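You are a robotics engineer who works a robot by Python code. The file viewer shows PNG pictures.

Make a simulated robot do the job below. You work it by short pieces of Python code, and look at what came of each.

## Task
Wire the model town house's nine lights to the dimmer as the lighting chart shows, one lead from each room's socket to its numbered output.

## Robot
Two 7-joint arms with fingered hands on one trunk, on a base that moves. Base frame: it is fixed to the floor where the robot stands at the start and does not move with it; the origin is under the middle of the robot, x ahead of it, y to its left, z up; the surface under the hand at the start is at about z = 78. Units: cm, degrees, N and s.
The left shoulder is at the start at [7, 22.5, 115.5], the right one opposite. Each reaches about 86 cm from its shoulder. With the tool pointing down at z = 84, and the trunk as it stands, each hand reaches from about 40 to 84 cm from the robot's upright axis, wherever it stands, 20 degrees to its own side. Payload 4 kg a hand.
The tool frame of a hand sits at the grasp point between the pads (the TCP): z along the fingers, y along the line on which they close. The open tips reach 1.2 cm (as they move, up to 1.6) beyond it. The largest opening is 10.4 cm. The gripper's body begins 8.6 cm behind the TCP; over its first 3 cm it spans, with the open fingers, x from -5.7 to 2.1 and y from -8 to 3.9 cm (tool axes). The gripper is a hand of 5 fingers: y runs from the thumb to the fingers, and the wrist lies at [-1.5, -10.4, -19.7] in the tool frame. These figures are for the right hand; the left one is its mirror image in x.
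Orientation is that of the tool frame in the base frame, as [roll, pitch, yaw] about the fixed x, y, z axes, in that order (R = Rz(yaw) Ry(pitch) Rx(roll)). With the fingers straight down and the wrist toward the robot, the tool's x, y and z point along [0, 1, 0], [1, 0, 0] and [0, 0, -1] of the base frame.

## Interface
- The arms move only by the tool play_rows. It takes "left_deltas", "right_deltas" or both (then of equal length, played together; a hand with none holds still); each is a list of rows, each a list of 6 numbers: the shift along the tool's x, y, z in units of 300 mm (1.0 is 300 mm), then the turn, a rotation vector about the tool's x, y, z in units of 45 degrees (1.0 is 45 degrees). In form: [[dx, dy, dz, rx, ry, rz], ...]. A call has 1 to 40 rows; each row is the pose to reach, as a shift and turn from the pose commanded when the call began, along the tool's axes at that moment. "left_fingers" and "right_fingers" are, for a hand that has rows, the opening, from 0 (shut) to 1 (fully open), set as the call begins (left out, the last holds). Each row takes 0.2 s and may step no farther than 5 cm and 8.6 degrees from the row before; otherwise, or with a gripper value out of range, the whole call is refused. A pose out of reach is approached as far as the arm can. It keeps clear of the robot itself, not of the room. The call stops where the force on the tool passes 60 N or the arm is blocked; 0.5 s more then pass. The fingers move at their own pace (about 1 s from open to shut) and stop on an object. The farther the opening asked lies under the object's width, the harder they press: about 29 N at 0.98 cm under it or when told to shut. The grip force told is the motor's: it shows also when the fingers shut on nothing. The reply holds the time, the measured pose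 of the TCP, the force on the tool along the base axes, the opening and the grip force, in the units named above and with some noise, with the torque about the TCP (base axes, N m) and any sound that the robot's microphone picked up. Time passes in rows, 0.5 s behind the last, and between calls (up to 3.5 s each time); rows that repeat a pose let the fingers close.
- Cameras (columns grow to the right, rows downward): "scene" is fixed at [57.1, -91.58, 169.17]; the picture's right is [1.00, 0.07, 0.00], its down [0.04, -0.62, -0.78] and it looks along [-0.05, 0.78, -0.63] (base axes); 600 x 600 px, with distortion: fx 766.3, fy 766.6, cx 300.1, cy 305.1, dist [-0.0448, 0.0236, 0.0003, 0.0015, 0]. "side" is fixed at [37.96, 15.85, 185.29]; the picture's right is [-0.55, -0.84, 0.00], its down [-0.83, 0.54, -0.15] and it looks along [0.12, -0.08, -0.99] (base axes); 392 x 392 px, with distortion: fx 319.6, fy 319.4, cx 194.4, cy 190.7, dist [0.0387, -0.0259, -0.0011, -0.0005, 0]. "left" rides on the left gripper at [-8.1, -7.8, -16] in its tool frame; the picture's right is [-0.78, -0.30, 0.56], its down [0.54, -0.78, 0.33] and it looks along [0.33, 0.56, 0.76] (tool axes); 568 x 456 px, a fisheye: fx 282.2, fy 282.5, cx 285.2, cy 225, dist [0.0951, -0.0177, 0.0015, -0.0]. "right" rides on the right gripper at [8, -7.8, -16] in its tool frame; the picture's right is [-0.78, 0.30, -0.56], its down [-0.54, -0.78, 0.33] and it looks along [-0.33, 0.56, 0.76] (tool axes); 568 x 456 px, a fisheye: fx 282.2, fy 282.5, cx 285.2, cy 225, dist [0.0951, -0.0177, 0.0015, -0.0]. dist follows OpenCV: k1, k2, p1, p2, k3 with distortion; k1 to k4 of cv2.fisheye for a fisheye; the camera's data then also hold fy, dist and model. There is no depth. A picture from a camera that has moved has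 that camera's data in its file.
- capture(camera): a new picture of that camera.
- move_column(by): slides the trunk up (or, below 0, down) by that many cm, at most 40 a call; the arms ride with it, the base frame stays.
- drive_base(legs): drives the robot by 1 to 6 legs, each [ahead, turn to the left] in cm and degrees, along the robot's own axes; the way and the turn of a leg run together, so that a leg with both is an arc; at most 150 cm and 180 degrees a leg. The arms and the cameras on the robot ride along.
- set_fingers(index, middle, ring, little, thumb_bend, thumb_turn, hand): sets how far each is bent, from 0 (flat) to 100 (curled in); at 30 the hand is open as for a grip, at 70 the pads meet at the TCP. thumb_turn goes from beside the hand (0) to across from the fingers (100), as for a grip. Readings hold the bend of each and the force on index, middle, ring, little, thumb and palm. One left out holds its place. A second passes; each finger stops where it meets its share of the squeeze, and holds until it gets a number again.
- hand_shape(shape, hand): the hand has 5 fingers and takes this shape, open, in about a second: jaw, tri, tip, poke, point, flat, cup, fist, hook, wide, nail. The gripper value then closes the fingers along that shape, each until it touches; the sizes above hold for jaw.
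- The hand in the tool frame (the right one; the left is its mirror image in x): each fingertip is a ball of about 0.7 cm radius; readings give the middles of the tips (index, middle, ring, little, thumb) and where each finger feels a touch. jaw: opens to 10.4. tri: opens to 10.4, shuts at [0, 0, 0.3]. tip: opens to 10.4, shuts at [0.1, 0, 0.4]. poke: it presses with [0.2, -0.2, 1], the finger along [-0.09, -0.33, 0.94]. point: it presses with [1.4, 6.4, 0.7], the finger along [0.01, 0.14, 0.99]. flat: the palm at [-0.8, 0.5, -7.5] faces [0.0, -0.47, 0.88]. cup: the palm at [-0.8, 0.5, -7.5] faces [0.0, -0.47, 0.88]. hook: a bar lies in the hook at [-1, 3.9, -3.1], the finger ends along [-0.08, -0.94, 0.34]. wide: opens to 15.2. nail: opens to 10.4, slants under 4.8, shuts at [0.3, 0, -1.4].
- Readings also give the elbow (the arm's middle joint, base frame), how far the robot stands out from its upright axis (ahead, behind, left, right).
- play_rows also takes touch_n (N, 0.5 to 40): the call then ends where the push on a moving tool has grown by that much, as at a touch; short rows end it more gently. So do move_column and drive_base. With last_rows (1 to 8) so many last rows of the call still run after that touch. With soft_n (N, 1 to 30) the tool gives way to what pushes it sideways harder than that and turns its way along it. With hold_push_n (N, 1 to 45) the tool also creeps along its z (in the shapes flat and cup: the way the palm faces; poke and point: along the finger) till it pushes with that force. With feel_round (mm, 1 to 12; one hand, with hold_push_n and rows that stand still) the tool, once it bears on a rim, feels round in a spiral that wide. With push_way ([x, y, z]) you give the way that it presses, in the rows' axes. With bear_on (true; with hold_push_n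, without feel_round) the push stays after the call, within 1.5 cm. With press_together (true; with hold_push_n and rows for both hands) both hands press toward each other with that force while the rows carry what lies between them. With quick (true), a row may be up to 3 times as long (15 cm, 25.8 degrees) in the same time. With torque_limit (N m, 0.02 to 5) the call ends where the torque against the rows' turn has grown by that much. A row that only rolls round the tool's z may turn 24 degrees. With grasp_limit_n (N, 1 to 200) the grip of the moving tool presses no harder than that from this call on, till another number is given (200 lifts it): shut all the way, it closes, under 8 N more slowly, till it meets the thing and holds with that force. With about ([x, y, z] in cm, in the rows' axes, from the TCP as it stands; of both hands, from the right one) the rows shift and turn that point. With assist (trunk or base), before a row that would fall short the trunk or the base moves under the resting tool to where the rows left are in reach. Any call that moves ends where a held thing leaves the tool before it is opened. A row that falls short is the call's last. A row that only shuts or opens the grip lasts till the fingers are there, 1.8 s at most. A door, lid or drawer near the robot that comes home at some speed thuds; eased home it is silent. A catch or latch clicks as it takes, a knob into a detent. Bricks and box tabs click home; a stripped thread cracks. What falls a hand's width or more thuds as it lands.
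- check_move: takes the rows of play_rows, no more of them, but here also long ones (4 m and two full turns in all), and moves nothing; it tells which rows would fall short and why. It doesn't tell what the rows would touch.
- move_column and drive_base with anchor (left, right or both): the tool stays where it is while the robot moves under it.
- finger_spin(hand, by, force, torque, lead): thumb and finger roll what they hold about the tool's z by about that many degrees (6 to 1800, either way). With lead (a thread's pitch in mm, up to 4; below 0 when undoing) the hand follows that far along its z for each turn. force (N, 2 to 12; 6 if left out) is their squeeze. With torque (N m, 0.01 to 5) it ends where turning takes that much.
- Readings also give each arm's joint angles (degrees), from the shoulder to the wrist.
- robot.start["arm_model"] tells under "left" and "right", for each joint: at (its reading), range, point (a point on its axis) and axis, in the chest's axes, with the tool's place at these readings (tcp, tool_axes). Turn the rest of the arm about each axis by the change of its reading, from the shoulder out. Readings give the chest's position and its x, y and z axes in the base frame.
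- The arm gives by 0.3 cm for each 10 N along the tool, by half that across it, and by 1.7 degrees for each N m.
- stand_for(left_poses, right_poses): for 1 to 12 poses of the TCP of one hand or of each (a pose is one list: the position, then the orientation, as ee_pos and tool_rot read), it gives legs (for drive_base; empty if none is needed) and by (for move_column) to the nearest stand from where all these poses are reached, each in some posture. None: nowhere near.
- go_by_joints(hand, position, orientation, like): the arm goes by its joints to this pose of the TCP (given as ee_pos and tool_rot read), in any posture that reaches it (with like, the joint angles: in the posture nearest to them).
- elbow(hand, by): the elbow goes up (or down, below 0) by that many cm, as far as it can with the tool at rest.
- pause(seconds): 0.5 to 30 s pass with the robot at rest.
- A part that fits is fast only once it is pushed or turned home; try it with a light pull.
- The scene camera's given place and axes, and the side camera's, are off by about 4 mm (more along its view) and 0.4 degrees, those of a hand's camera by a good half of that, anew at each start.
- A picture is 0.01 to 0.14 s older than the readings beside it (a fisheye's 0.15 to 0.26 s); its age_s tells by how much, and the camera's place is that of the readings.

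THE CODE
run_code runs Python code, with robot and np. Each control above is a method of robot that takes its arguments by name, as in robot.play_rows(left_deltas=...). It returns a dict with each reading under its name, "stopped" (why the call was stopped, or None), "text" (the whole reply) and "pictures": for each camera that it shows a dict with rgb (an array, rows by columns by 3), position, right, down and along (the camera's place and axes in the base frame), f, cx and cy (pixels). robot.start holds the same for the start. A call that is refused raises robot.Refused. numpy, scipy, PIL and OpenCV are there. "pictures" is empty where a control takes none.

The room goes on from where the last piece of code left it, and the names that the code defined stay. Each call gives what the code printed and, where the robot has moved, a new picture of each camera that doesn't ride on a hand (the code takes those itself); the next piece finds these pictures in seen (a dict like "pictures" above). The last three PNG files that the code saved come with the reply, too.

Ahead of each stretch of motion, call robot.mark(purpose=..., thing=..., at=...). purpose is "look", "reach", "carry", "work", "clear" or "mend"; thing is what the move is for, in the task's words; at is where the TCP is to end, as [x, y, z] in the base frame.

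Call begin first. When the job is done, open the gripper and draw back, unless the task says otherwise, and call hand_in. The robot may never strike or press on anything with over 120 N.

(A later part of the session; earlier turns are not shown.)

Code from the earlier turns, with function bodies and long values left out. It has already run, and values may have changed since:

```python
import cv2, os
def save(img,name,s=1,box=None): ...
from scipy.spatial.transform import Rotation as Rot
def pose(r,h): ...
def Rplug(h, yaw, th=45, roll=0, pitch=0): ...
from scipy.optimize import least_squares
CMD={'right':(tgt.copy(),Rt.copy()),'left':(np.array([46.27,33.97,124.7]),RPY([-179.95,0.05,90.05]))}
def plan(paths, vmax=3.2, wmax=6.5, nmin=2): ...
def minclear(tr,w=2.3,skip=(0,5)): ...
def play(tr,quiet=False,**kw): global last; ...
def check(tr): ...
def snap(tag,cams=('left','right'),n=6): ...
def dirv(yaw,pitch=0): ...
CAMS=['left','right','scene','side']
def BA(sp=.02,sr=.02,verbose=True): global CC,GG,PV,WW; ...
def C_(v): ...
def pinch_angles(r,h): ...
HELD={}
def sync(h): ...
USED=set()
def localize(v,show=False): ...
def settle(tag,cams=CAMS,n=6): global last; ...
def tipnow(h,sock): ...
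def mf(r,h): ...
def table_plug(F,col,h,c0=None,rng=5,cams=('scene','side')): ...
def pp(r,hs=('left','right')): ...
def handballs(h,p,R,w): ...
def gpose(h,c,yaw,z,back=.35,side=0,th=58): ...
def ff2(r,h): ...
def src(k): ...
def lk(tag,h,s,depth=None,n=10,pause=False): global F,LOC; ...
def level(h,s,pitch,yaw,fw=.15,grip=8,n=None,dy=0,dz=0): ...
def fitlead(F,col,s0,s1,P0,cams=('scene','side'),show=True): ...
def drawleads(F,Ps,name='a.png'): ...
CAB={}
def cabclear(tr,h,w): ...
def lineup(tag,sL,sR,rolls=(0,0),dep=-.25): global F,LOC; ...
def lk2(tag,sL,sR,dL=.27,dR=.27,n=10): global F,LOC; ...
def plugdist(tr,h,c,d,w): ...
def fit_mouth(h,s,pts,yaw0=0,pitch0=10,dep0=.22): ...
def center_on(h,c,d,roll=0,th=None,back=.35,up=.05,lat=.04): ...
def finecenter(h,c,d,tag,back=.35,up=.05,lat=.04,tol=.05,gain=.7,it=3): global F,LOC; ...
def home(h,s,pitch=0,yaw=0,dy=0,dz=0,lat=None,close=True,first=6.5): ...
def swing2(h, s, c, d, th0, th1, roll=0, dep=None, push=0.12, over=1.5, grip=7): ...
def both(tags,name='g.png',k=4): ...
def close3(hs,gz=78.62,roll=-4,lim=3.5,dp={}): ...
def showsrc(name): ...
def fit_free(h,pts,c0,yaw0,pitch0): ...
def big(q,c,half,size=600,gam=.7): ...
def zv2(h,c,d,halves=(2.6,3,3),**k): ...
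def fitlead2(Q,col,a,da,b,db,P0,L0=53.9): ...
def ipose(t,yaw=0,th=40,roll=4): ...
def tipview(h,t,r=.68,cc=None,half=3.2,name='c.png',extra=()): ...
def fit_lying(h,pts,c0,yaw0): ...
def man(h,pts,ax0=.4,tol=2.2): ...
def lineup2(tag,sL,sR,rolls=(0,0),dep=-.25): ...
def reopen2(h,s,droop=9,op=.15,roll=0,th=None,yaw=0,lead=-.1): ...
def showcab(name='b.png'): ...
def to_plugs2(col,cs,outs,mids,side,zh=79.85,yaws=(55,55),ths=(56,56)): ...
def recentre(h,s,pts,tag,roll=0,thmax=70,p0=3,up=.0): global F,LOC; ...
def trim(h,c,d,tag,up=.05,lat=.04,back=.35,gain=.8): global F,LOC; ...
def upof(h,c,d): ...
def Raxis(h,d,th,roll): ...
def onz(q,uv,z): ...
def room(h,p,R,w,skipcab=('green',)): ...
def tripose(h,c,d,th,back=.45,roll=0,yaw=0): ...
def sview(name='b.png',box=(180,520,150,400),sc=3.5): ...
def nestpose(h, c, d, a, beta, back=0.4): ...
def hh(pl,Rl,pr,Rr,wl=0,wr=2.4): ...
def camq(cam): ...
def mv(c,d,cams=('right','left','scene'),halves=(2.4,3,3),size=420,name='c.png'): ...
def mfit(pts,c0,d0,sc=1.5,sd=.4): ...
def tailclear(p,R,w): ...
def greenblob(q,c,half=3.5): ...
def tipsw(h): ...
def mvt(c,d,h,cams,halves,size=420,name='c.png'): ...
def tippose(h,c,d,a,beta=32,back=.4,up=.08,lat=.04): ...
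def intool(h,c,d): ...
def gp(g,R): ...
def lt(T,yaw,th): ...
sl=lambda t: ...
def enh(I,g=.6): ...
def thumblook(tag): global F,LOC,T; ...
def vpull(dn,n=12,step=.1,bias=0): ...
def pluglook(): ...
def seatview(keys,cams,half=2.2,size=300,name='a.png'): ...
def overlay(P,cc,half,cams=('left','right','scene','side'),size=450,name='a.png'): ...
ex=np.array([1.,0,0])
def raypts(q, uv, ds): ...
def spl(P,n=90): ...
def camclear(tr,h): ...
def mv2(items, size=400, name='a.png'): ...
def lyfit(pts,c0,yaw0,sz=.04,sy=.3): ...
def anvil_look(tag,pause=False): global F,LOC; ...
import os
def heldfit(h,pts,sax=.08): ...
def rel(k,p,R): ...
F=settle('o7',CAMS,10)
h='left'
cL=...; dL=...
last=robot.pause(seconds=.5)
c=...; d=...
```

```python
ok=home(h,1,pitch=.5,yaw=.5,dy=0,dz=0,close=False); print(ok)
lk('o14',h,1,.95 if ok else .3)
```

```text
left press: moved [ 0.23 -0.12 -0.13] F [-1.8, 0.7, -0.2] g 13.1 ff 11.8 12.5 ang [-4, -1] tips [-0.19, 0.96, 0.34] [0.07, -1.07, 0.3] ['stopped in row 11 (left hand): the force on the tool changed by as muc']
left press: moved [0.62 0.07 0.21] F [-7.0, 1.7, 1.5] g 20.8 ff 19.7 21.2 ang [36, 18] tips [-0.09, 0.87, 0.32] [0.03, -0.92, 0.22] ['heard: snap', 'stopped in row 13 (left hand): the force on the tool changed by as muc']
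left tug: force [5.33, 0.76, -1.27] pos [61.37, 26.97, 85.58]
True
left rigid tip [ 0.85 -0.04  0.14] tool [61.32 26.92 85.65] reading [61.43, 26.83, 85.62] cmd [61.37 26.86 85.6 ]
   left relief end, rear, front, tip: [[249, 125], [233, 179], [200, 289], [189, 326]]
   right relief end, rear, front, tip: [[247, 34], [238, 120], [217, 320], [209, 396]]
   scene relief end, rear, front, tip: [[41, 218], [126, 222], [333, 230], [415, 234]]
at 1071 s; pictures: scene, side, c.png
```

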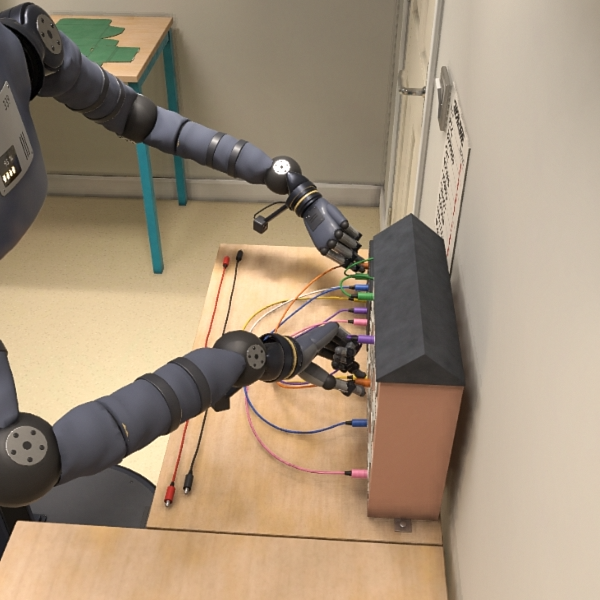

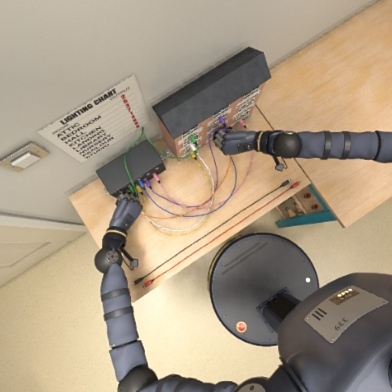

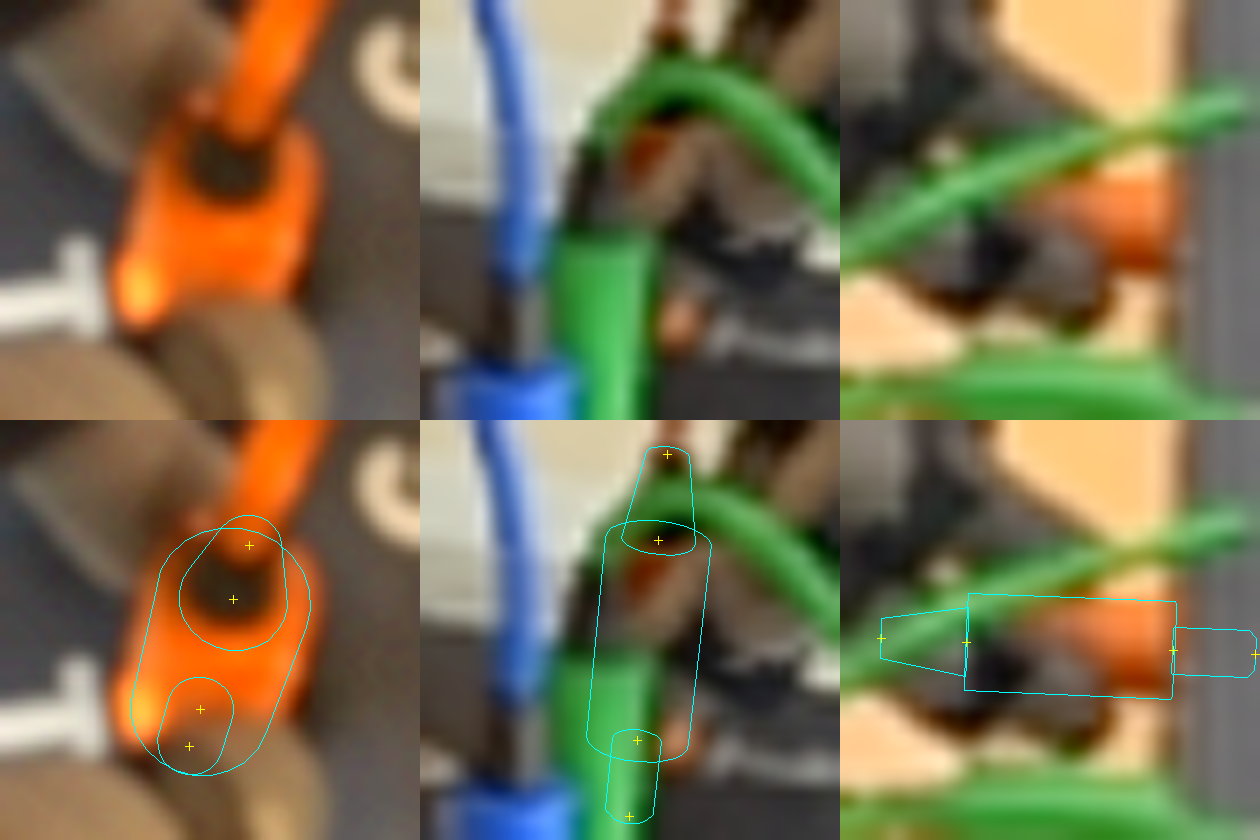

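```python
print(USED, last['left_gripper_width'])
F0=snap('k0',('scene','side'),10); F.update(F0)
for col,cl,cr in(('black',(36.78,38.05),(36.79,-20.4)),('red',(34.4,35.7),(34.5,-22.85))):
    table_plug(F0,col,'left',[*cl,78.57],2); table_plug(F0,col,'right',[*cr,78.57],2)
mv2([('a','scene',np.array([36.78,38.05,78.57]),dirv(90),3.5),('b','side',np.array([36.78,38.05,78.57]),dirv(90),3.5),('c','scene',np.array([36.79,-20.4,78.57]),dirv(-90),3.5),('d','side',np.array([36.79,-20.4,78.57]),dirv(-90),3.5)],400); os.remove('t.png')
save(np.hstack([cv2.resize(F[k]['rgb'],None,fx=1.5,fy=1.5) for k in('left','right')]),'b.png')
```

```text
{'NURSERY', 2, 3, 1, 6, 7, 8, 9, 'ATTIC', 'HALL', 'KITCHEN', 'STUDIO', 'PARLOUR', 'LANDING'} 1.4
   black left scene [36.94 38.05 78.57] 86.0 0.4
   black left side [36.89 38.3  78.57] 88.0 0.25
   black right scene [ 36.78 -20.4   78.57] -90.0 0.47
   black right side [ 36.83 -20.37  78.57] -90.0 0.34
   red left scene [34.48 35.72 78.57] 92.0 0.1
   red left side [34.5  35.78 78.57] 90.0 0.12
   red right scene [ 34.51 -22.86  78.57] -90.0 0.08
   red right side [ 34.55 -22.76  78.57] -90.0 0.07
   scene relief end, rear, front, tip: [[194, 282], [202, 249], [219, 172], [226, 141]]
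   side relief end, rear, front, tip: [[316, 152], [268, 184], [152, 261], [107, 292]]
   scene relief end, rear, front, tip: [[234, 111], [224, 155], [200, 263], [190, 307]]
   side relief end, rear, front, tip: [[112, 289], [156, 259], [261, 190], [303, 162]]
at 1071 s; pictures: a.png, b.png
```

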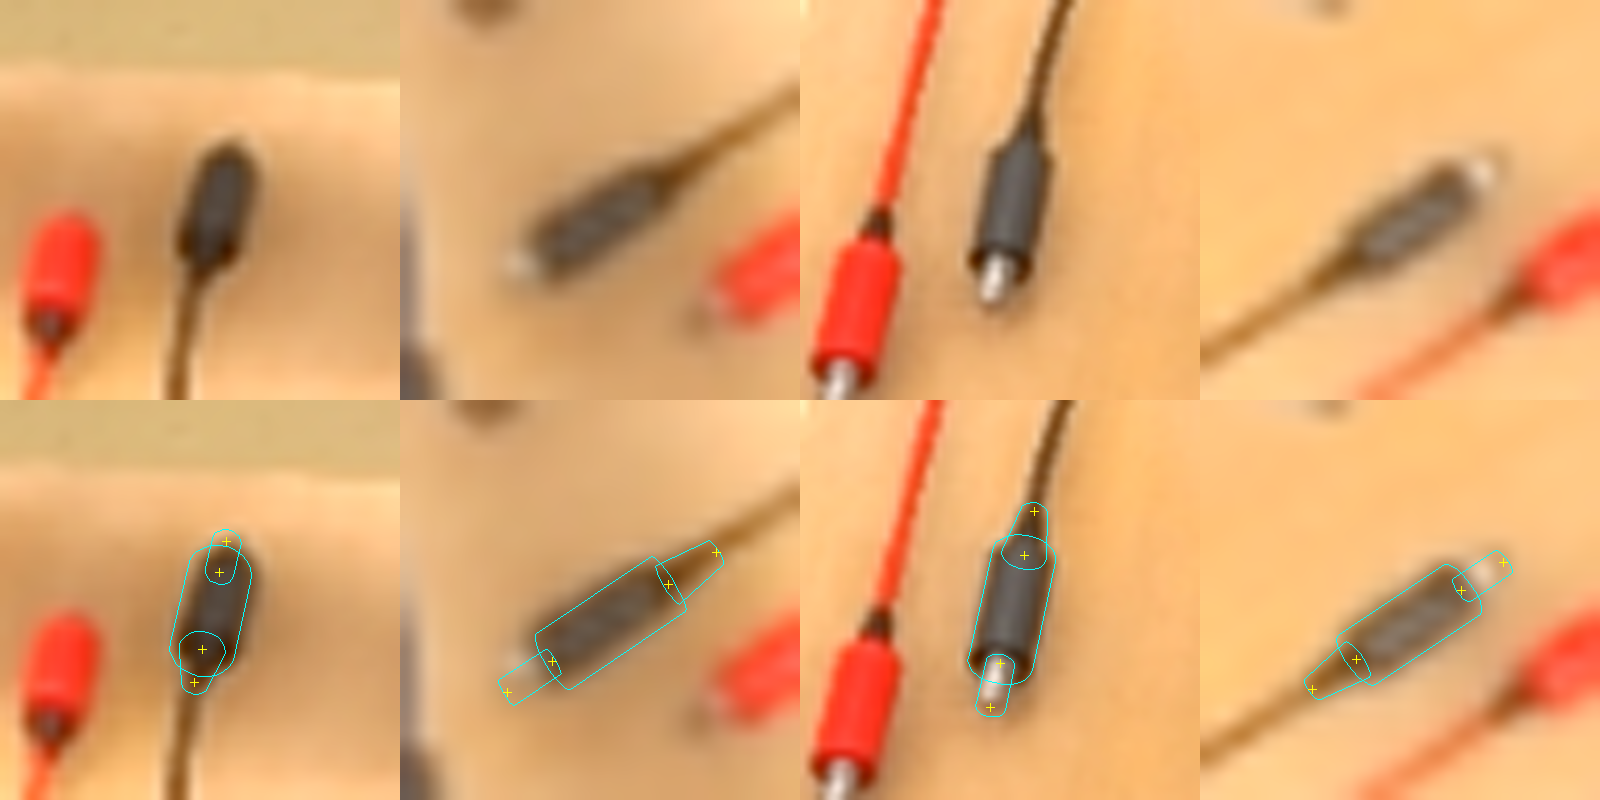

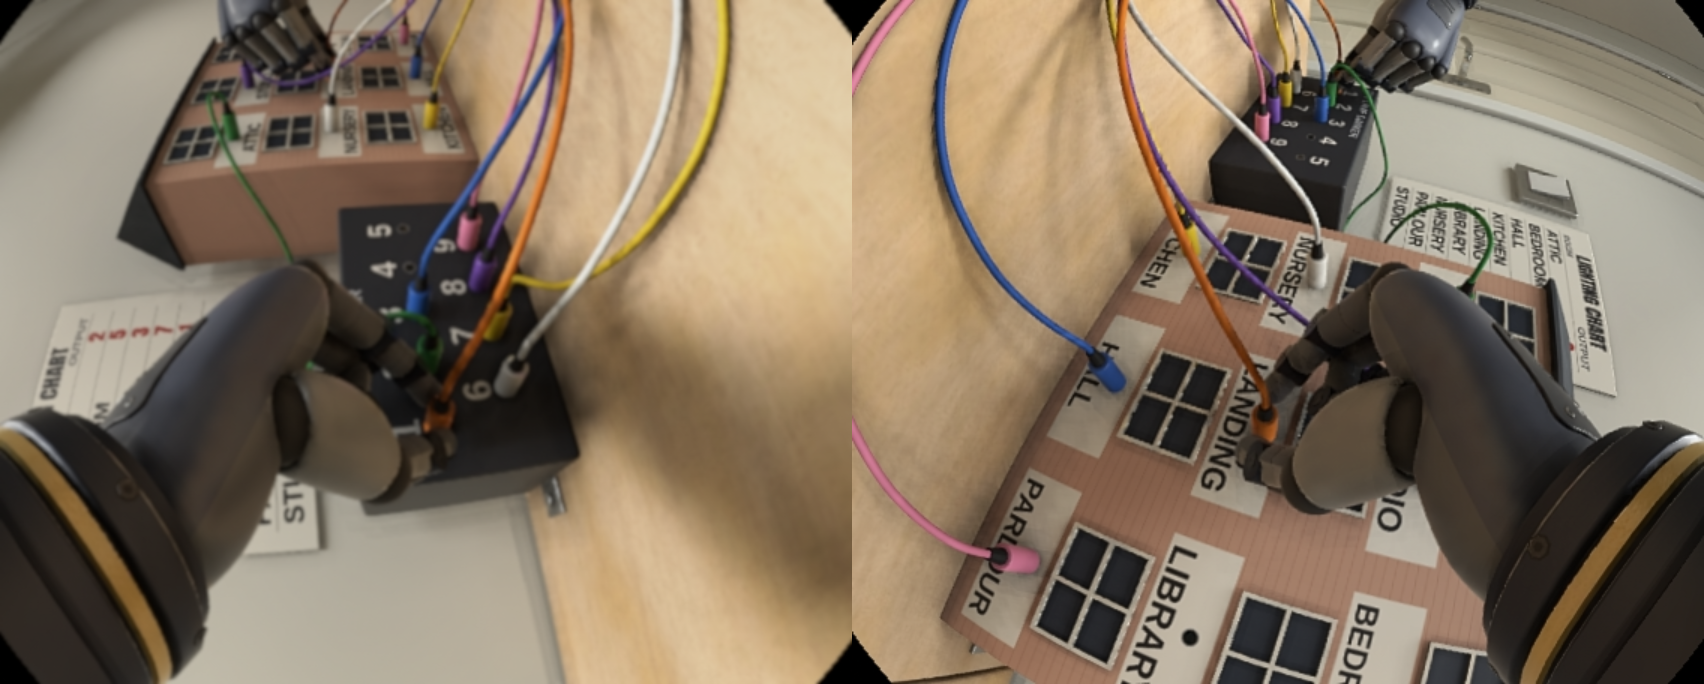

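```python
LOC={k:localize(F[k]) for k in('left','right')}; sync('left'); sync('right')
Q=[C_(F0['scene']),C_(F0['side']),LOC['right'][0],LOC['left'][0]]
CAB['orange']=fitlead2(Q,'orange',WW[1]+[-3.4,0,0],ex,WW['LANDING']+[-3.4,0,0],ex,[[55,25.5,83.5],[50,20.5,81],[46.5,13,80],[45.5,5,81],[47,-2,83],[51,-7,86],[56,-9,88.7]])
print(CAB['orange'][::6].round(1))
CS={'left':([36.9,38.05],90),'right':([36.78,-20.4],-90)}; SIDE=(.36,.28)
gL=gpose('left',*CS['left'],79.85,side=SIDE[0]); gR=gpose('right',*CS['right'],79.85,side=SIDE[1])
(pL,RL),(pR,RR)=CMD['left'],CMD['right']
W={'left':[(pL+[-.5,.1,1.0],RL),(pL+[-3,.6,2.6],RL),(pL+[-6.5,2.5,3.6],Rplug('left',18,56,-4)),(np.array([46,34,87.5]),Rplug('left',55,56)),(gL[0]+[0,0,2.6],gL[1]),gL],
   'right':[(pR+[-1.4,0,.45],RR),(pR+[-3.8,-.4,1.3],RR),(pR+[-6.5,-5,2.4],Rplug('right',-12,58)),(np.array([46,-20,90]),Rplug('right',-55,56)),(gR[0]+[0,0,2.6],gR[1]),gR]}
tr=plan(W,vmax=2.6,wmax=6.5)
for k in tr: tr[k]+=[tr[k][-1]]
c_=check(tr); print(len(tr['left']),c_,minclear(tr,1.7),[cabclear(tr,k,1.7) for k in tr],[camclear(tr,k) for k in tr])
for i in range(8): print(room('left',*tr['left'][i],1.7,skipcab=()),room('right',*tr['right'][i],1.7,skipcab=('purple',)))
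showcab()
```

```text
orange length 54.2
[[59.7 27.  85.1]
 [56.1 26.4 84.4]
 [53.1 24.9 83. ]
 [50.7 22.5 81.7]
 [48.8 19.6 80.5]
 [47.3 16.3 79.7]
 [46.4 12.9 79.3]
 [46.1  9.3 79.4]
 [46.3  5.6 79.8]
 [47.   2.  80.4]
 [48.1 -1.3 81.3]
 [49.6 -4.1 83. ]
 [51.5 -6.3 85.1]
 [53.6 -8.3 87.4]
 [56.6 -9.3 89.1]]
23 every row is in reach {'left': {'dimmer': (2.09, 1, 0), 'table': (1.54, 1, 21)}, 'right': {'house': (3.11, 1, 0), 'table': (1.54, 1, 21)}} [{'green': (-0.14, 0, [59.0, 23.0, 88.0]), 'orange': (1.36, 0, [60.0, 27.0, 85.0])}, {'purple': (-0.64, 4, [55.0, -9.0, 93.0]), 'orange': (0.81, 0, [60.0, -9.0, 90.0])}] [{}, {}]
{1: 0.47, 'green': -0.14} {'LANDING': 0.37}
{'green': 0.45} {'LANDING': 0.69}
{} {}
{} {}
{} {}
{} {}
{} {}
{} {}
at 1071 s; pictures: scene, side, b.png
```

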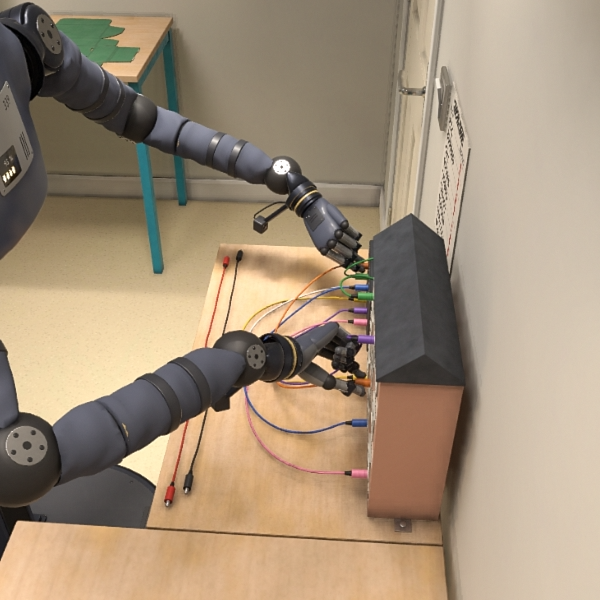

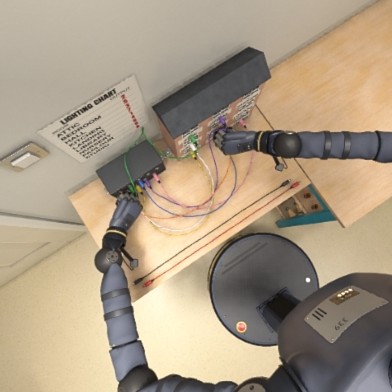

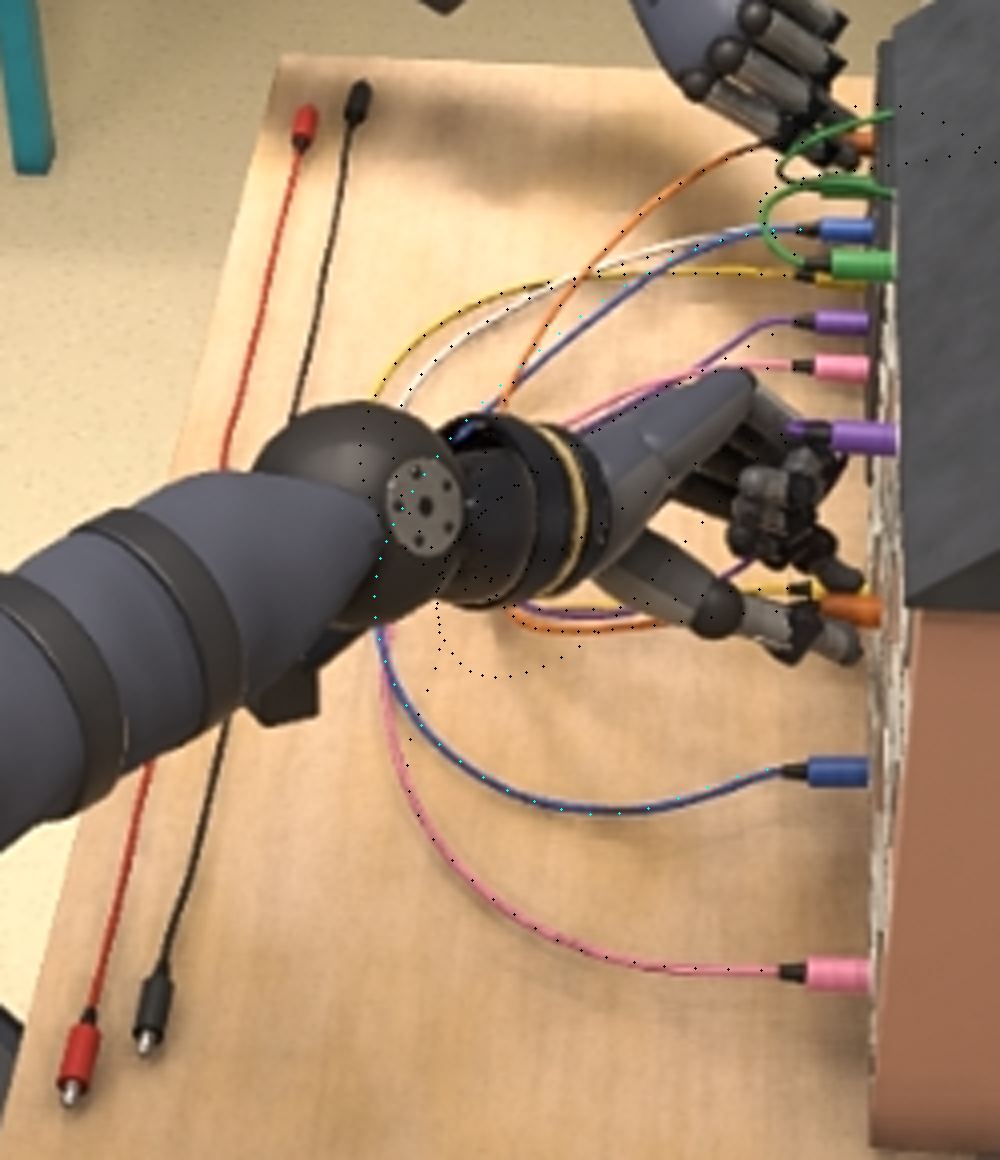

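```python
robot.mark(purpose='clear',thing='orange lead, both plugs let go',at=list(tr['right'][8][0]))
r=play({k:tr[k][:9] for k in tr},quiet=True,left_fingers=.165,right_fingers=.165,grasp_limit_n=3.5); pp(r)
F=snap('k1',CAMS,3); save(np.hstack([cv2.resize(F[k]['rgb'],None,fx=1.5,fy=1.5) for k in('left','right')]),'b.png')
```

```text
left pos [51.49, 31.22, 88.78] w 1.83 g 0.0 ff 0.1 0.0 ang None tips [-0.1, 1.59, 0.41] [-0.01, -1.67, 0.26] F [0.3, 0.7, 0.0] None
right pos [51.73, -17.31, 92.33] w 1.75 g 0.1 ff 0.1 0.1 ang None tips [0.03, 1.58, 0.4] [-0.01, -1.71, 0.32] F [-0.3, 0.4, 0.2] None
at 1074 s; pictures: scene, side, b.png
```

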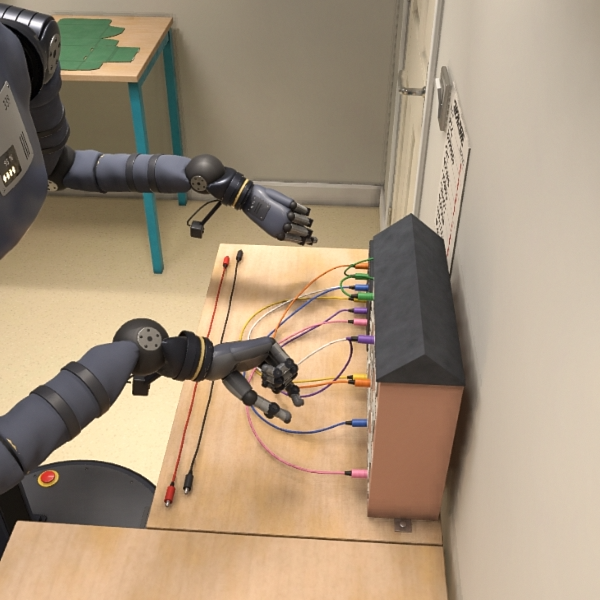

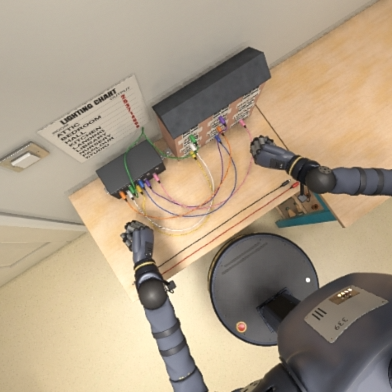

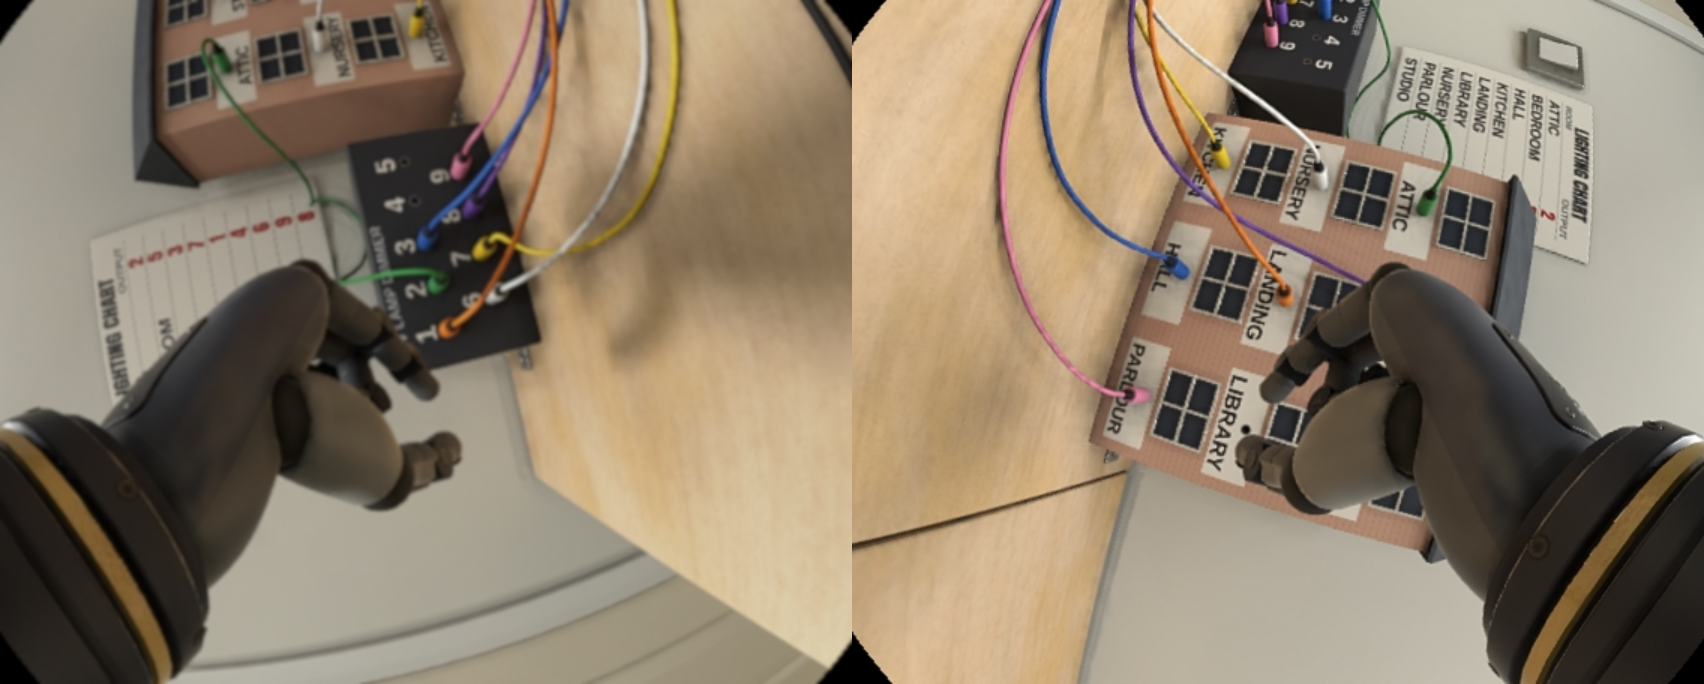

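```python
F1=F
robot.mark(purpose='reach',thing='black lead, both plugs (output 4 and library)',at=list(gR[0]))
r=play({k:tr[k][9:] for k in tr},quiet=True); pp(r); print([np.round(r[k+'_joint angles']) for k in tr])
F=settle('k2',CAMS,8); LOC={k:localize(F[k]) for k in('left','right')}
for k in LOC: print(k,LOC[k][1].round(2),CMD[k][0].round(2))
cK={k:np.array([*CS[k][0],78.57]) for k in CS}; cRd={'left':np.array([34.48,35.72,78.57]),'right':np.array([34.51,-22.85,78.57])}
mv2([('Lo','left',cK['left'],dirv(90),1.8),('Lb','left',cRd['left'],dirv(90),2),('Ro','right',cK['right'],dirv(-90),1.8),('Rb','right',cRd['right'],dirv(-90),2),('Rs','scene',cK['right'],dirv(-90),3.5)],380); os.remove('t.png')
```

```text
left pos [47.66, 33.31, 87.62] w 1.83 g 0.1 ff 0.0 0.0 ang None tips [-0.1, 1.59, 0.41] [-0.01, -1.67, 0.26] F [0.1, -0.1, 0.5] None
right pos [46.5, -19.9, 90.06] w 1.75 g 0.1 ff 0.0 0.1 ang None tips [0.03, 1.58, 0.4] [-0.01, -1.71, 0.32] F [-0.3, 0.1, 0.2] None
[array([ -15.,   -9.,   18.,  119., -164.,   41.,   90.]), array([  3.,  30., -45., 122., -35., -73.,   0.])]
left [47.54 33.3  87.6 ] [37.34 37.39 79.85]
right [ 46.46 -19.88  90.17] [ 37.14 -19.74  79.85]
   left relief end, rear, front, tip: [[253, -38], [229, 75], [170, 312], [147, 394]]
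   left relief end, rear, front, tip: [[272, -68], [237, 60], [151, 325], [117, 415]]
   right relief end, rear, front, tip: [[136, -83], [163, 48], [235, 331], [264, 431]]
   right relief end, rear, front, tip: [[111, -31], [151, 76], [246, 303], [283, 382]]
   scene relief end, rear, front, tip: [[221, 105], [212, 147], [189, 250], [180, 292]]
at 1076 s; pictures: scene, side, a.png
```

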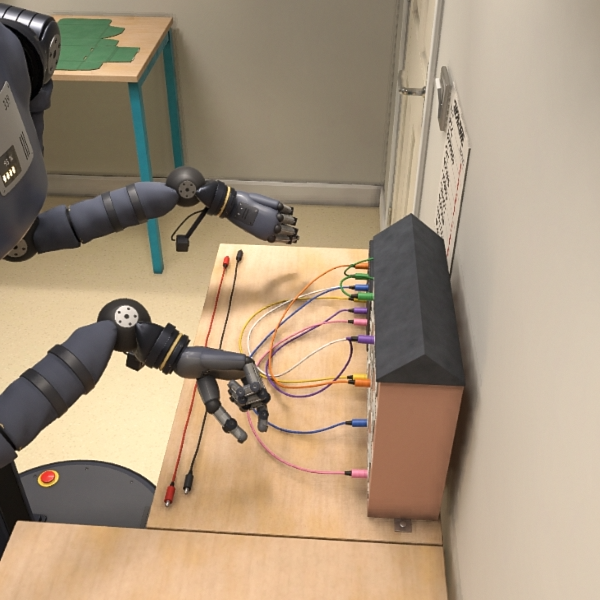

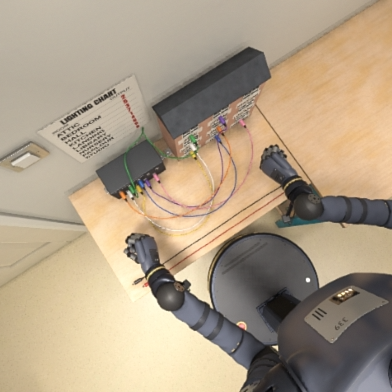

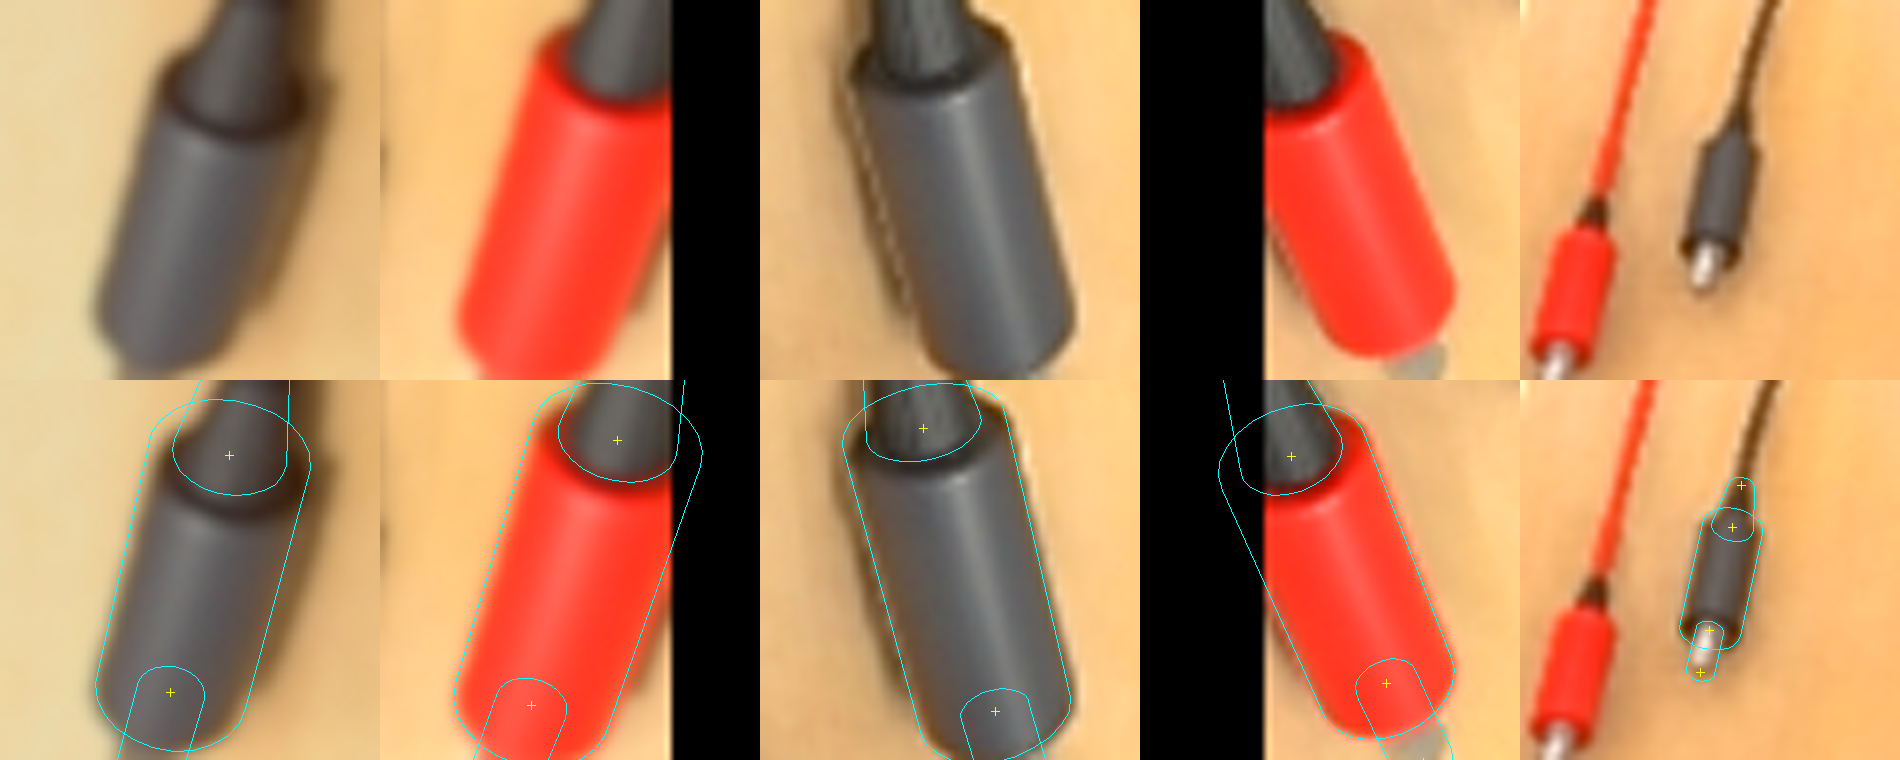

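```python
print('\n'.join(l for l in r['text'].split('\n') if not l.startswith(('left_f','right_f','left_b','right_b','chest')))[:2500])
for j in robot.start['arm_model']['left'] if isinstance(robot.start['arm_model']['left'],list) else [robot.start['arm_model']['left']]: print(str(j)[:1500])
showsrc('rows'); showsrc('pose')
```

```text
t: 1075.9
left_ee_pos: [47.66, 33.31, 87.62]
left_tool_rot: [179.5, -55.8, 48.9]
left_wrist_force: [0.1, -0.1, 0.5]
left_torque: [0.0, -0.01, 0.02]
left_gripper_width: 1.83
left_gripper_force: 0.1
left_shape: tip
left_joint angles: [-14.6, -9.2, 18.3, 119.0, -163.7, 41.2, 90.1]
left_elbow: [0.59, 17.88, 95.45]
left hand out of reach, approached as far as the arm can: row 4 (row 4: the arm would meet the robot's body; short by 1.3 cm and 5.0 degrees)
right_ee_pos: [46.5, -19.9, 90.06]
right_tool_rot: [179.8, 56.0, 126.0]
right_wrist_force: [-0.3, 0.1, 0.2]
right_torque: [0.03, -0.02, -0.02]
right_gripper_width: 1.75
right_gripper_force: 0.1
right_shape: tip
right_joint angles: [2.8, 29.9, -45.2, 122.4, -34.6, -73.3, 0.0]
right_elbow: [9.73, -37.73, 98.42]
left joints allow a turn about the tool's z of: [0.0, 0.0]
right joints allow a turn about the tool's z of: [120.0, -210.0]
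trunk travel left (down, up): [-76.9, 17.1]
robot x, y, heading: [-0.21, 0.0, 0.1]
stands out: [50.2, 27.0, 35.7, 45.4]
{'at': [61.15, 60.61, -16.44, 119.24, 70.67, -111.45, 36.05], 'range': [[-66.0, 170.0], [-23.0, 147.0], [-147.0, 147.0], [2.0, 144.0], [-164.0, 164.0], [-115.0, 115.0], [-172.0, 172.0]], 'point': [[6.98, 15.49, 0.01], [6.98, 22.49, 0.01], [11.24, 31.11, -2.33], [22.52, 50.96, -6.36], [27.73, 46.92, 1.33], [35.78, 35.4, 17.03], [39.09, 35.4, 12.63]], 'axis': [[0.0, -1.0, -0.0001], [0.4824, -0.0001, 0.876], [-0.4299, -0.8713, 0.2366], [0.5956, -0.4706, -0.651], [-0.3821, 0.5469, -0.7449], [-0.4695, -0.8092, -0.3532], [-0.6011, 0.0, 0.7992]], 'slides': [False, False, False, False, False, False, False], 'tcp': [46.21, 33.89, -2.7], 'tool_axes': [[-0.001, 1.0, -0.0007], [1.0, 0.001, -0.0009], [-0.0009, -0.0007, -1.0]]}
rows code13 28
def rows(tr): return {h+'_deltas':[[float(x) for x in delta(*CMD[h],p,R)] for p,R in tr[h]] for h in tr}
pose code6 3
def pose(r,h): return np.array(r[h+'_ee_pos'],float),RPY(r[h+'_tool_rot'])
at 1076 s; pictures: none, as the robot has not moved
```

```python
for k in('left','right'): CMD[k]=pose(last,k); sync(k)
def FK(h,q,r=None):
    r=r or last; M=robot.start['arm_model'][h]; P=np.array(M['point'],float); A=np.array(M['axis'],float); p=np.array(M['tcp'],float); R=np.array(M['tool_axes'],float).T
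    pts=np.vstack([P,p])
    for j in range(6,-1,-1):
        Q_=Rot.from_rotvec(A[j]*np.radians(q[j]-M['at'][j])).as_matrix(); pts[j+1:]=P[j]+(pts[j+1:]-P[j])@Q_.T; R=Q_@R
    C=np.array(r['chest axes']).T; o=np.array(r['chest position'])
    return o+C@pts[-1],C@R,o+pts[:-1]@C.T
q0=np.array(last['left_joint angles']); p,R,J=FK('left',q0); print(p.round(1),last['left_ee_pos'],np.degrees(Rot.from_matrix(R.T@pose(last,'left')[1]).magnitude()).round(1))
def IK(h,p,R,like):
    f=lambda q: np.r_[FK(h,q)[0]-p,np.degrees(Rot.from_matrix(FK(h,q)[1]@R.T).as_rotvec())*.3,(q-like)*.003]
    return least_squares(f,np.array(like,float)).x
def simj(h,q0,q1,n=10):
    for t in np.linspace(0,1,n+1):
        p,R,J=FK(h,q0+(q1-q0)*t); P,rr=handballs(h,p,R,1.8); cam=p+R@[8 if h=='right' else -8,-7.8,-16]
        print(round(t,1),'tcp',p.round(0),'low',(P[:,2]-rr).min().round(1),'cam',cam.round(0),'elbow',J[3].round(0),room(h,p,R,1.8,skipcab=()))
pT=gL[0]+[0,0,5]; q1=IK('left',pT,gL[1],[18,47,-71,105,-25,-96,49]); print(q1.round(0)); simj('left',q0,q1)
```

```text
[47.5 33.3 87.7] [47.64, 33.35, 87.6] 0.2
[  17.   53.  -71.  117.  -25. -103.   47.]
0.0 tcp [47. 33. 88.] low 86.8 cam [30. 25. 90.] elbow [ 1. 18. 95.] {}
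0.1 tcp [54. 28. 97.] low 91.1 cam [36. 22. 93.] elbow [ 2. 21. 95.] {}
0.2 tcp [ 56.  23. 105.] low 94.0 cam [39. 18. 96.] elbow [ 4. 24. 95.] {}
0.3 tcp [ 56.  19. 110.] low 96.7 cam [41. 15. 99.] elbow [ 6. 28. 95.] {}
0.4 tcp [ 56.  18. 112.] low 98.6 cam [ 41.  12. 101.] elbow [ 8. 31. 96.] {}
0.5 tcp [ 56.  17. 111.] low 99.3 cam [ 41.   9. 102.] elbow [ 9. 34. 97.] {}
0.6 tcp [ 56.  18. 108.] low 98.4 cam [ 40.   9. 101.] elbow [11. 37. 98.] {}
0.7 tcp [ 54.  21. 101.] low 96.2 cam [39.  9. 98.] elbow [ 12.  40. 100.] {}
0.8 tcp [51. 24. 94.] low 92.5 cam [37. 11. 94.] elbow [ 13.  43. 102.] {}
0.9 tcp [45. 30. 88.] low 86.7 cam [34. 14. 90.] elbow [ 14.  45. 104.] {}
1.0 tcp [37. 37. 85.] low 83.9 cam [30. 20. 87.] elbow [ 14.  48. 107.] {}
at 1076 s; pictures: none, as the robot has not moved
```

```python
def dev(h,q0,q1):
    P=np.array([FK(h,q0+(q1-q0)*t)[0] for t in np.linspace(0,1,13)]); a,b=P[0],P[-1]; u=b-a; s=np.clip((P-a)@u/(u@u),0,1)
    return np.linalg.norm(P-a-s[:,None]*u,axis=1).max().round(1),np.linalg.norm(np.diff(P,axis=0),axis=1).sum().round(1),P[:,0].max().round(1),P[:,2].min().round(1)
for pos in([46,35,94],[46,36,99],[44,38,97]):
  for yw,th in((50,62),(55,75),(65,75),(45,80)):
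    R=Rplug('left',yw,th)
    for like in([-8,5,-5,119,-20,-30,-50],[0,22,-30,119,-35,-50,-10]):
        q1=IK('left',np.array(pos,float),R,like); print(pos,yw,th,q1.round(0),dev('left',q0,q1))
```

```text
[46, 35, 94] 50 62 [-22.  16.   5. 129.  -5. -42. -49.] (np.float64(13.0), np.float64(37.4), np.float64(51.2), np.float64(87.7))
[46, 35, 94] 50 62 [-20.  44. -12. 129. -22. -49.  -8.] (np.float64(15.6), np.float64(38.5), np.float64(52.3), np.float64(87.7))
[46, 35, 94] 55 75 [-23.   2.   5. 124. -27. -27. -50.] (np.float64(9.9), np.float64(29.5), np.float64(50.9), np.float64(87.7))
[46, 35, 94] 55 75 [-20.  34. -16. 124. -47. -49.  -5.] (np.float64(14.0), np.float64(34.6), np.float64(52.4), np.float64(87.7))
[46, 35, 94] 65 75 [-19. -11.   7. 122. -41. -28. -48.] (np.float64(9.7), np.float64(29.0), np.float64(51.3), np.float64(87.7))
[46, 35, 94] 65 75 [-15.  28. -19. 122. -51. -60.  -7.] (np.float64(15.4), np.float64(37.8), np.float64(53.1), np.float64(87.7))
[46, 35, 94] 45 80 [-27.  11.   6. 122. -21. -16. -50.] (np.float64(8.6), np.float64(25.5), np.float64(50.4), np.float64(87.7))
[46, 35, 94] 45 80 [-26.  37. -11. 122. -55. -35.   1.] (np.float64(10.7), np.float64(27.1), np.float64(51.4), np.float64(87.7))
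[46, 36, 99] 50 62 [-19.  20.   8. 135.   1. -52. -50.] (np.float64(12.5), np.float64(42.3), np.float64(51.3), np.float64(87.7))
[46, 36, 99] 50 62 [-19.  49.  -7. 135. -12. -55. -11.] (np.float64(14.3), np.float64(41.7), np.float64(52.1), np.float64(87.7))
[46, 36, 99] 55 75 [-21.   8.   5. 132. -21. -38. -52.] (np.float64(9.4), np.float64(34.9), np.float64(51.1), np.float64(87.7))
[46, 36, 99] 55 75 [-19.  39. -12. 132. -37. -54. -12.] (np.float64(12.9), np.float64(38.4), np.float64(52.2), np.float64(87.7))
[46, 36, 99] 65 75 [-17.  -4.   5. 130. -35. -40. -51.] (np.float64(9.4), np.float64(35.0), np.float64(51.5), np.float64(87.7))
[46, 36, 99] 65 75 [-13.  30. -16. 130. -43. -64. -15.] (np.float64(14.2), np.float64(41.6), np.float64(52.9), np.float64(87.7))
[46, 36, 99] 45 80 [-27.  18.   7. 130. -15. -26. -50.] (np.float64(7.8), np.float64(30.1), np.float64(50.5), np.float64(87.7))
[46, 36, 99] 45 80 [-27.  42.  -7. 130. -42. -39.  -7.] (np.float64(9.7), np.float64(30.8), np.float64(51.1), np.float64(87.7))
[44, 38, 97] 50 62 [-26.  22.  11. 134.   3. -44. -48.] (np.float64(12.0), np.float64(39.1), np.float64(50.4), np.float64(87.7))
[44, 38, 97] 50 62 [-29.  48.  -0. 134. -15. -48.  -9.] (np.float64(13.2), np.float64(37.0), np.float64(50.8), np.float64(87.7))
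[44, 38, 97] 55 75 [-26.   9.   9. 131. -19. -31. -50.] (np.float64(9.8), np.float64(32.3), np.float64(50.3), np.float64(87.7))
[44, 38, 97] 55 75 [-27.  38.  -7. 131. -41. -48.  -7.] (np.float64(12.6), np.float64(34.2), np.float64(51.1), np.float64(87.7))
[44, 38, 97] 65 75 [-21.  -4.   8. 129. -32. -34. -50.] (np.float64(10.3), np.float64(33.2), np.float64(50.8), np.float64(87.7))
[44, 38, 97] 65 75 [-20.  32. -12. 129. -45. -59. -10.] (np.float64(14.5), np.float64(38.7), np.float64(52.0), np.float64(87.7))
[44, 38, 97] 45 80 [-32.  18.  10. 128. -15. -19. -48.] (np.float64(8.5), np.float64(27.1), np.float64(49.6), np.float64(87.7))
[44, 38, 97] 45 80 [-34.  37.   0. 128. -47. -30.  -5.] (np.float64(8.9), np.float64(25.6), np.float64(49.8), np.float64(87.7))
at 1076 s; pictures: none, as the robot has not moved
```

```python
R=Rplug('left',47,78); pos=np.array([46,35,93.5]); q1=IK('left',pos,R,[-24,38,-14,122,-52,-38,0]); print(q1.round(0),dev('left',q0,q1)); simj('left',q0,q1,6)
robot.mark(purpose='mend',thing='turn the left wrist back from its limit on the way to the black plug',at=list(pos))
rpy=Rot.from_matrix(R).as_euler('xyz',degrees=True)
r=robot.go_by_joints(hand='left',position=[float(x) for x in pos],orientation=[float(x) for x in rpy],like=[float(x) for x in q1]); last=r
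print(r['stopped'],r['left_ee_pos'],r['left_tool_rot'],r['left_joint angles'],r['left_elbow'],r['left_wrist_force'])
CMD['left']=pose(r,'left')
W={'left':[(np.array([41.5,37,87.5]),Rplug('left',72,62)),(gL[0]+[0,0,2.6],gL[1]),gL],'right':[(np.array([41,-20,86.3]),Rplug('right',-74,57)),(gR[0]+[0,0,2.6],gR[1]),gR]}
tr=plan(W,vmax=2.4,wmax=6)
for k in tr: tr[k]+=[tr[k][-1]]
print(len(tr['left']),check(tr),[cabclear(tr,k,1.7) for k in tr],[camclear(tr,k) for k in tr],min((p+R@[-8,-7.8,-16])[2] for p,R in tr['left']))
```

```text
[-24.  38. -13. 122. -52. -38.   1.] (np.float64(11.9), np.float64(29.2), np.float64(51.8), np.float64(87.7))
0.0 tcp [47. 33. 88.] low 86.8 cam [30. 25. 90.] elbow [ 1. 18. 95.] {}
0.2 tcp [51. 31. 94.] low 89.0 cam [32. 26. 91.] elbow [-0. 22. 95.] {}
0.3 tcp [52. 29. 99.] low 89.7 cam [34. 26. 92.] elbow [-1. 26. 96.] {}
0.5 tcp [ 51.  29. 102.] low 90.1 cam [35. 26. 92.] elbow [-2. 31. 97.] {}
0.7 tcp [ 50.  30. 102.] low 89.9 cam [34. 26. 92.] elbow [-2. 35. 98.] {}
0.8 tcp [49. 33. 99.] low 88.7 cam [32. 26. 91.] elbow [ -2.  39. 100.] {}
1.0 tcp [46. 35. 93.] low 87.2 cam [28. 28. 89.] elbow [ -2.  42. 103.] {}
None [45.99, 35.01, 93.59] [-179.2, -78.1, 45.9] [-24.0, 38.9, -14.0, 122.6, -52.2, -39.2, 1.4] [-1.78, 42.95, 103.05] [0.1, -0.6, 0.0]
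13 every row is in reach [{}, {}] [{}, {}] 81.54432345847987
at 1080 s; pictures: scene, side
```

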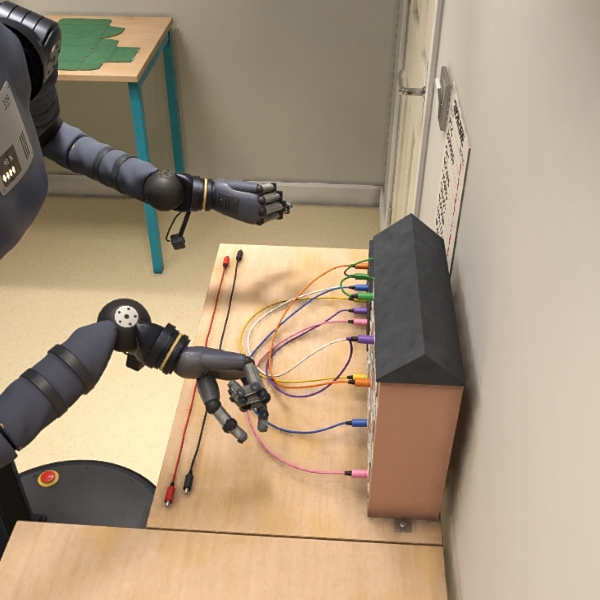

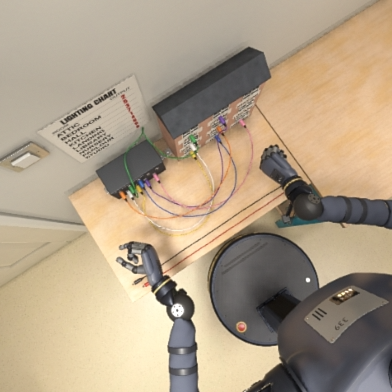

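```python
_play0=play
def play(tr,quiet=False,**kw):
    r=_play0(tr,quiet=quiet,**kw)
    short=[l for l in r['text'].split('\n') if 'out of reach' in l]
    if short:
        print('!!',short)
        for k in tr: CMD[k]=pose(r,k)
    return r
robot.mark(purpose='reach',thing='black lead, both plugs (output 4 and library)',at=list(gR[0]))
r=play(tr,quiet=True); pp(r); print([np.round(r[k+'_joint angles']) for k in tr])
F=settle('k3',CAMS,8); LOC={k:localize(F[k]) for k in('left','right')}
for k in LOC: print(k,LOC[k][1].round(2),CMD[k][0].round(2))
cK={'left':np.array([36.87,38.12,78.57]),'right':np.array([36.8,-20.42,78.57])}
mv2([('Lo','left',cK['left'],dirv(90),1.8),('Lb','left',cRd['left'],dirv(90),2),('Ro','right',cK['right'],dirv(-90),1.8),('Rb','right',cRd['right'],dirv(-90),2),('Rs','scene',cK['right'],dirv(-90),3.5)],380); os.remove('t.png')
```

```text
left pos [37.5, 37.2, 79.64] w 1.83 g 0.1 ff 0.0 0.0 ang None tips [-0.1, 1.59, 0.41] [-0.01, -1.67, 0.26] F [-0.2, -0.5, -0.5] None
right pos [37.04, -19.87, 79.82] w 1.75 g 0.1 ff 0.0 0.0 ang None tips [0.03, 1.58, 0.4] [-0.01, -1.71, 0.32] F [0.1, -0.3, 0.1] None
[array([-20.,  13., -13., 107., -58., -65.,  15.]), array([ -5.,  10., -47.,  98., -62., -94.,  25.])]
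left [37.5  37.18 79.62] [37.34 37.39 79.85]
right [ 37.03 -19.84  79.87] [ 37.14 -19.74  79.85]
   left relief end, rear, front, tip: [[199, 101], [199, 146], [200, 240], [200, 272]]
   left relief end, rear, front, tip: [[205, 120], [200, 156], [191, 228], [188, 252]]
   right relief end, rear, front, tip: [[195, 98], [197, 147], [199, 248], [201, 282]]
   right relief end, rear, front, tip: [[187, 137], [192, 166], [202, 225], [205, 246]]
   scene relief end, rear, front, tip: [[214, 106], [205, 148], [182, 251], [173, 293]]
at 1083 s; pictures: scene, side, a.png
```

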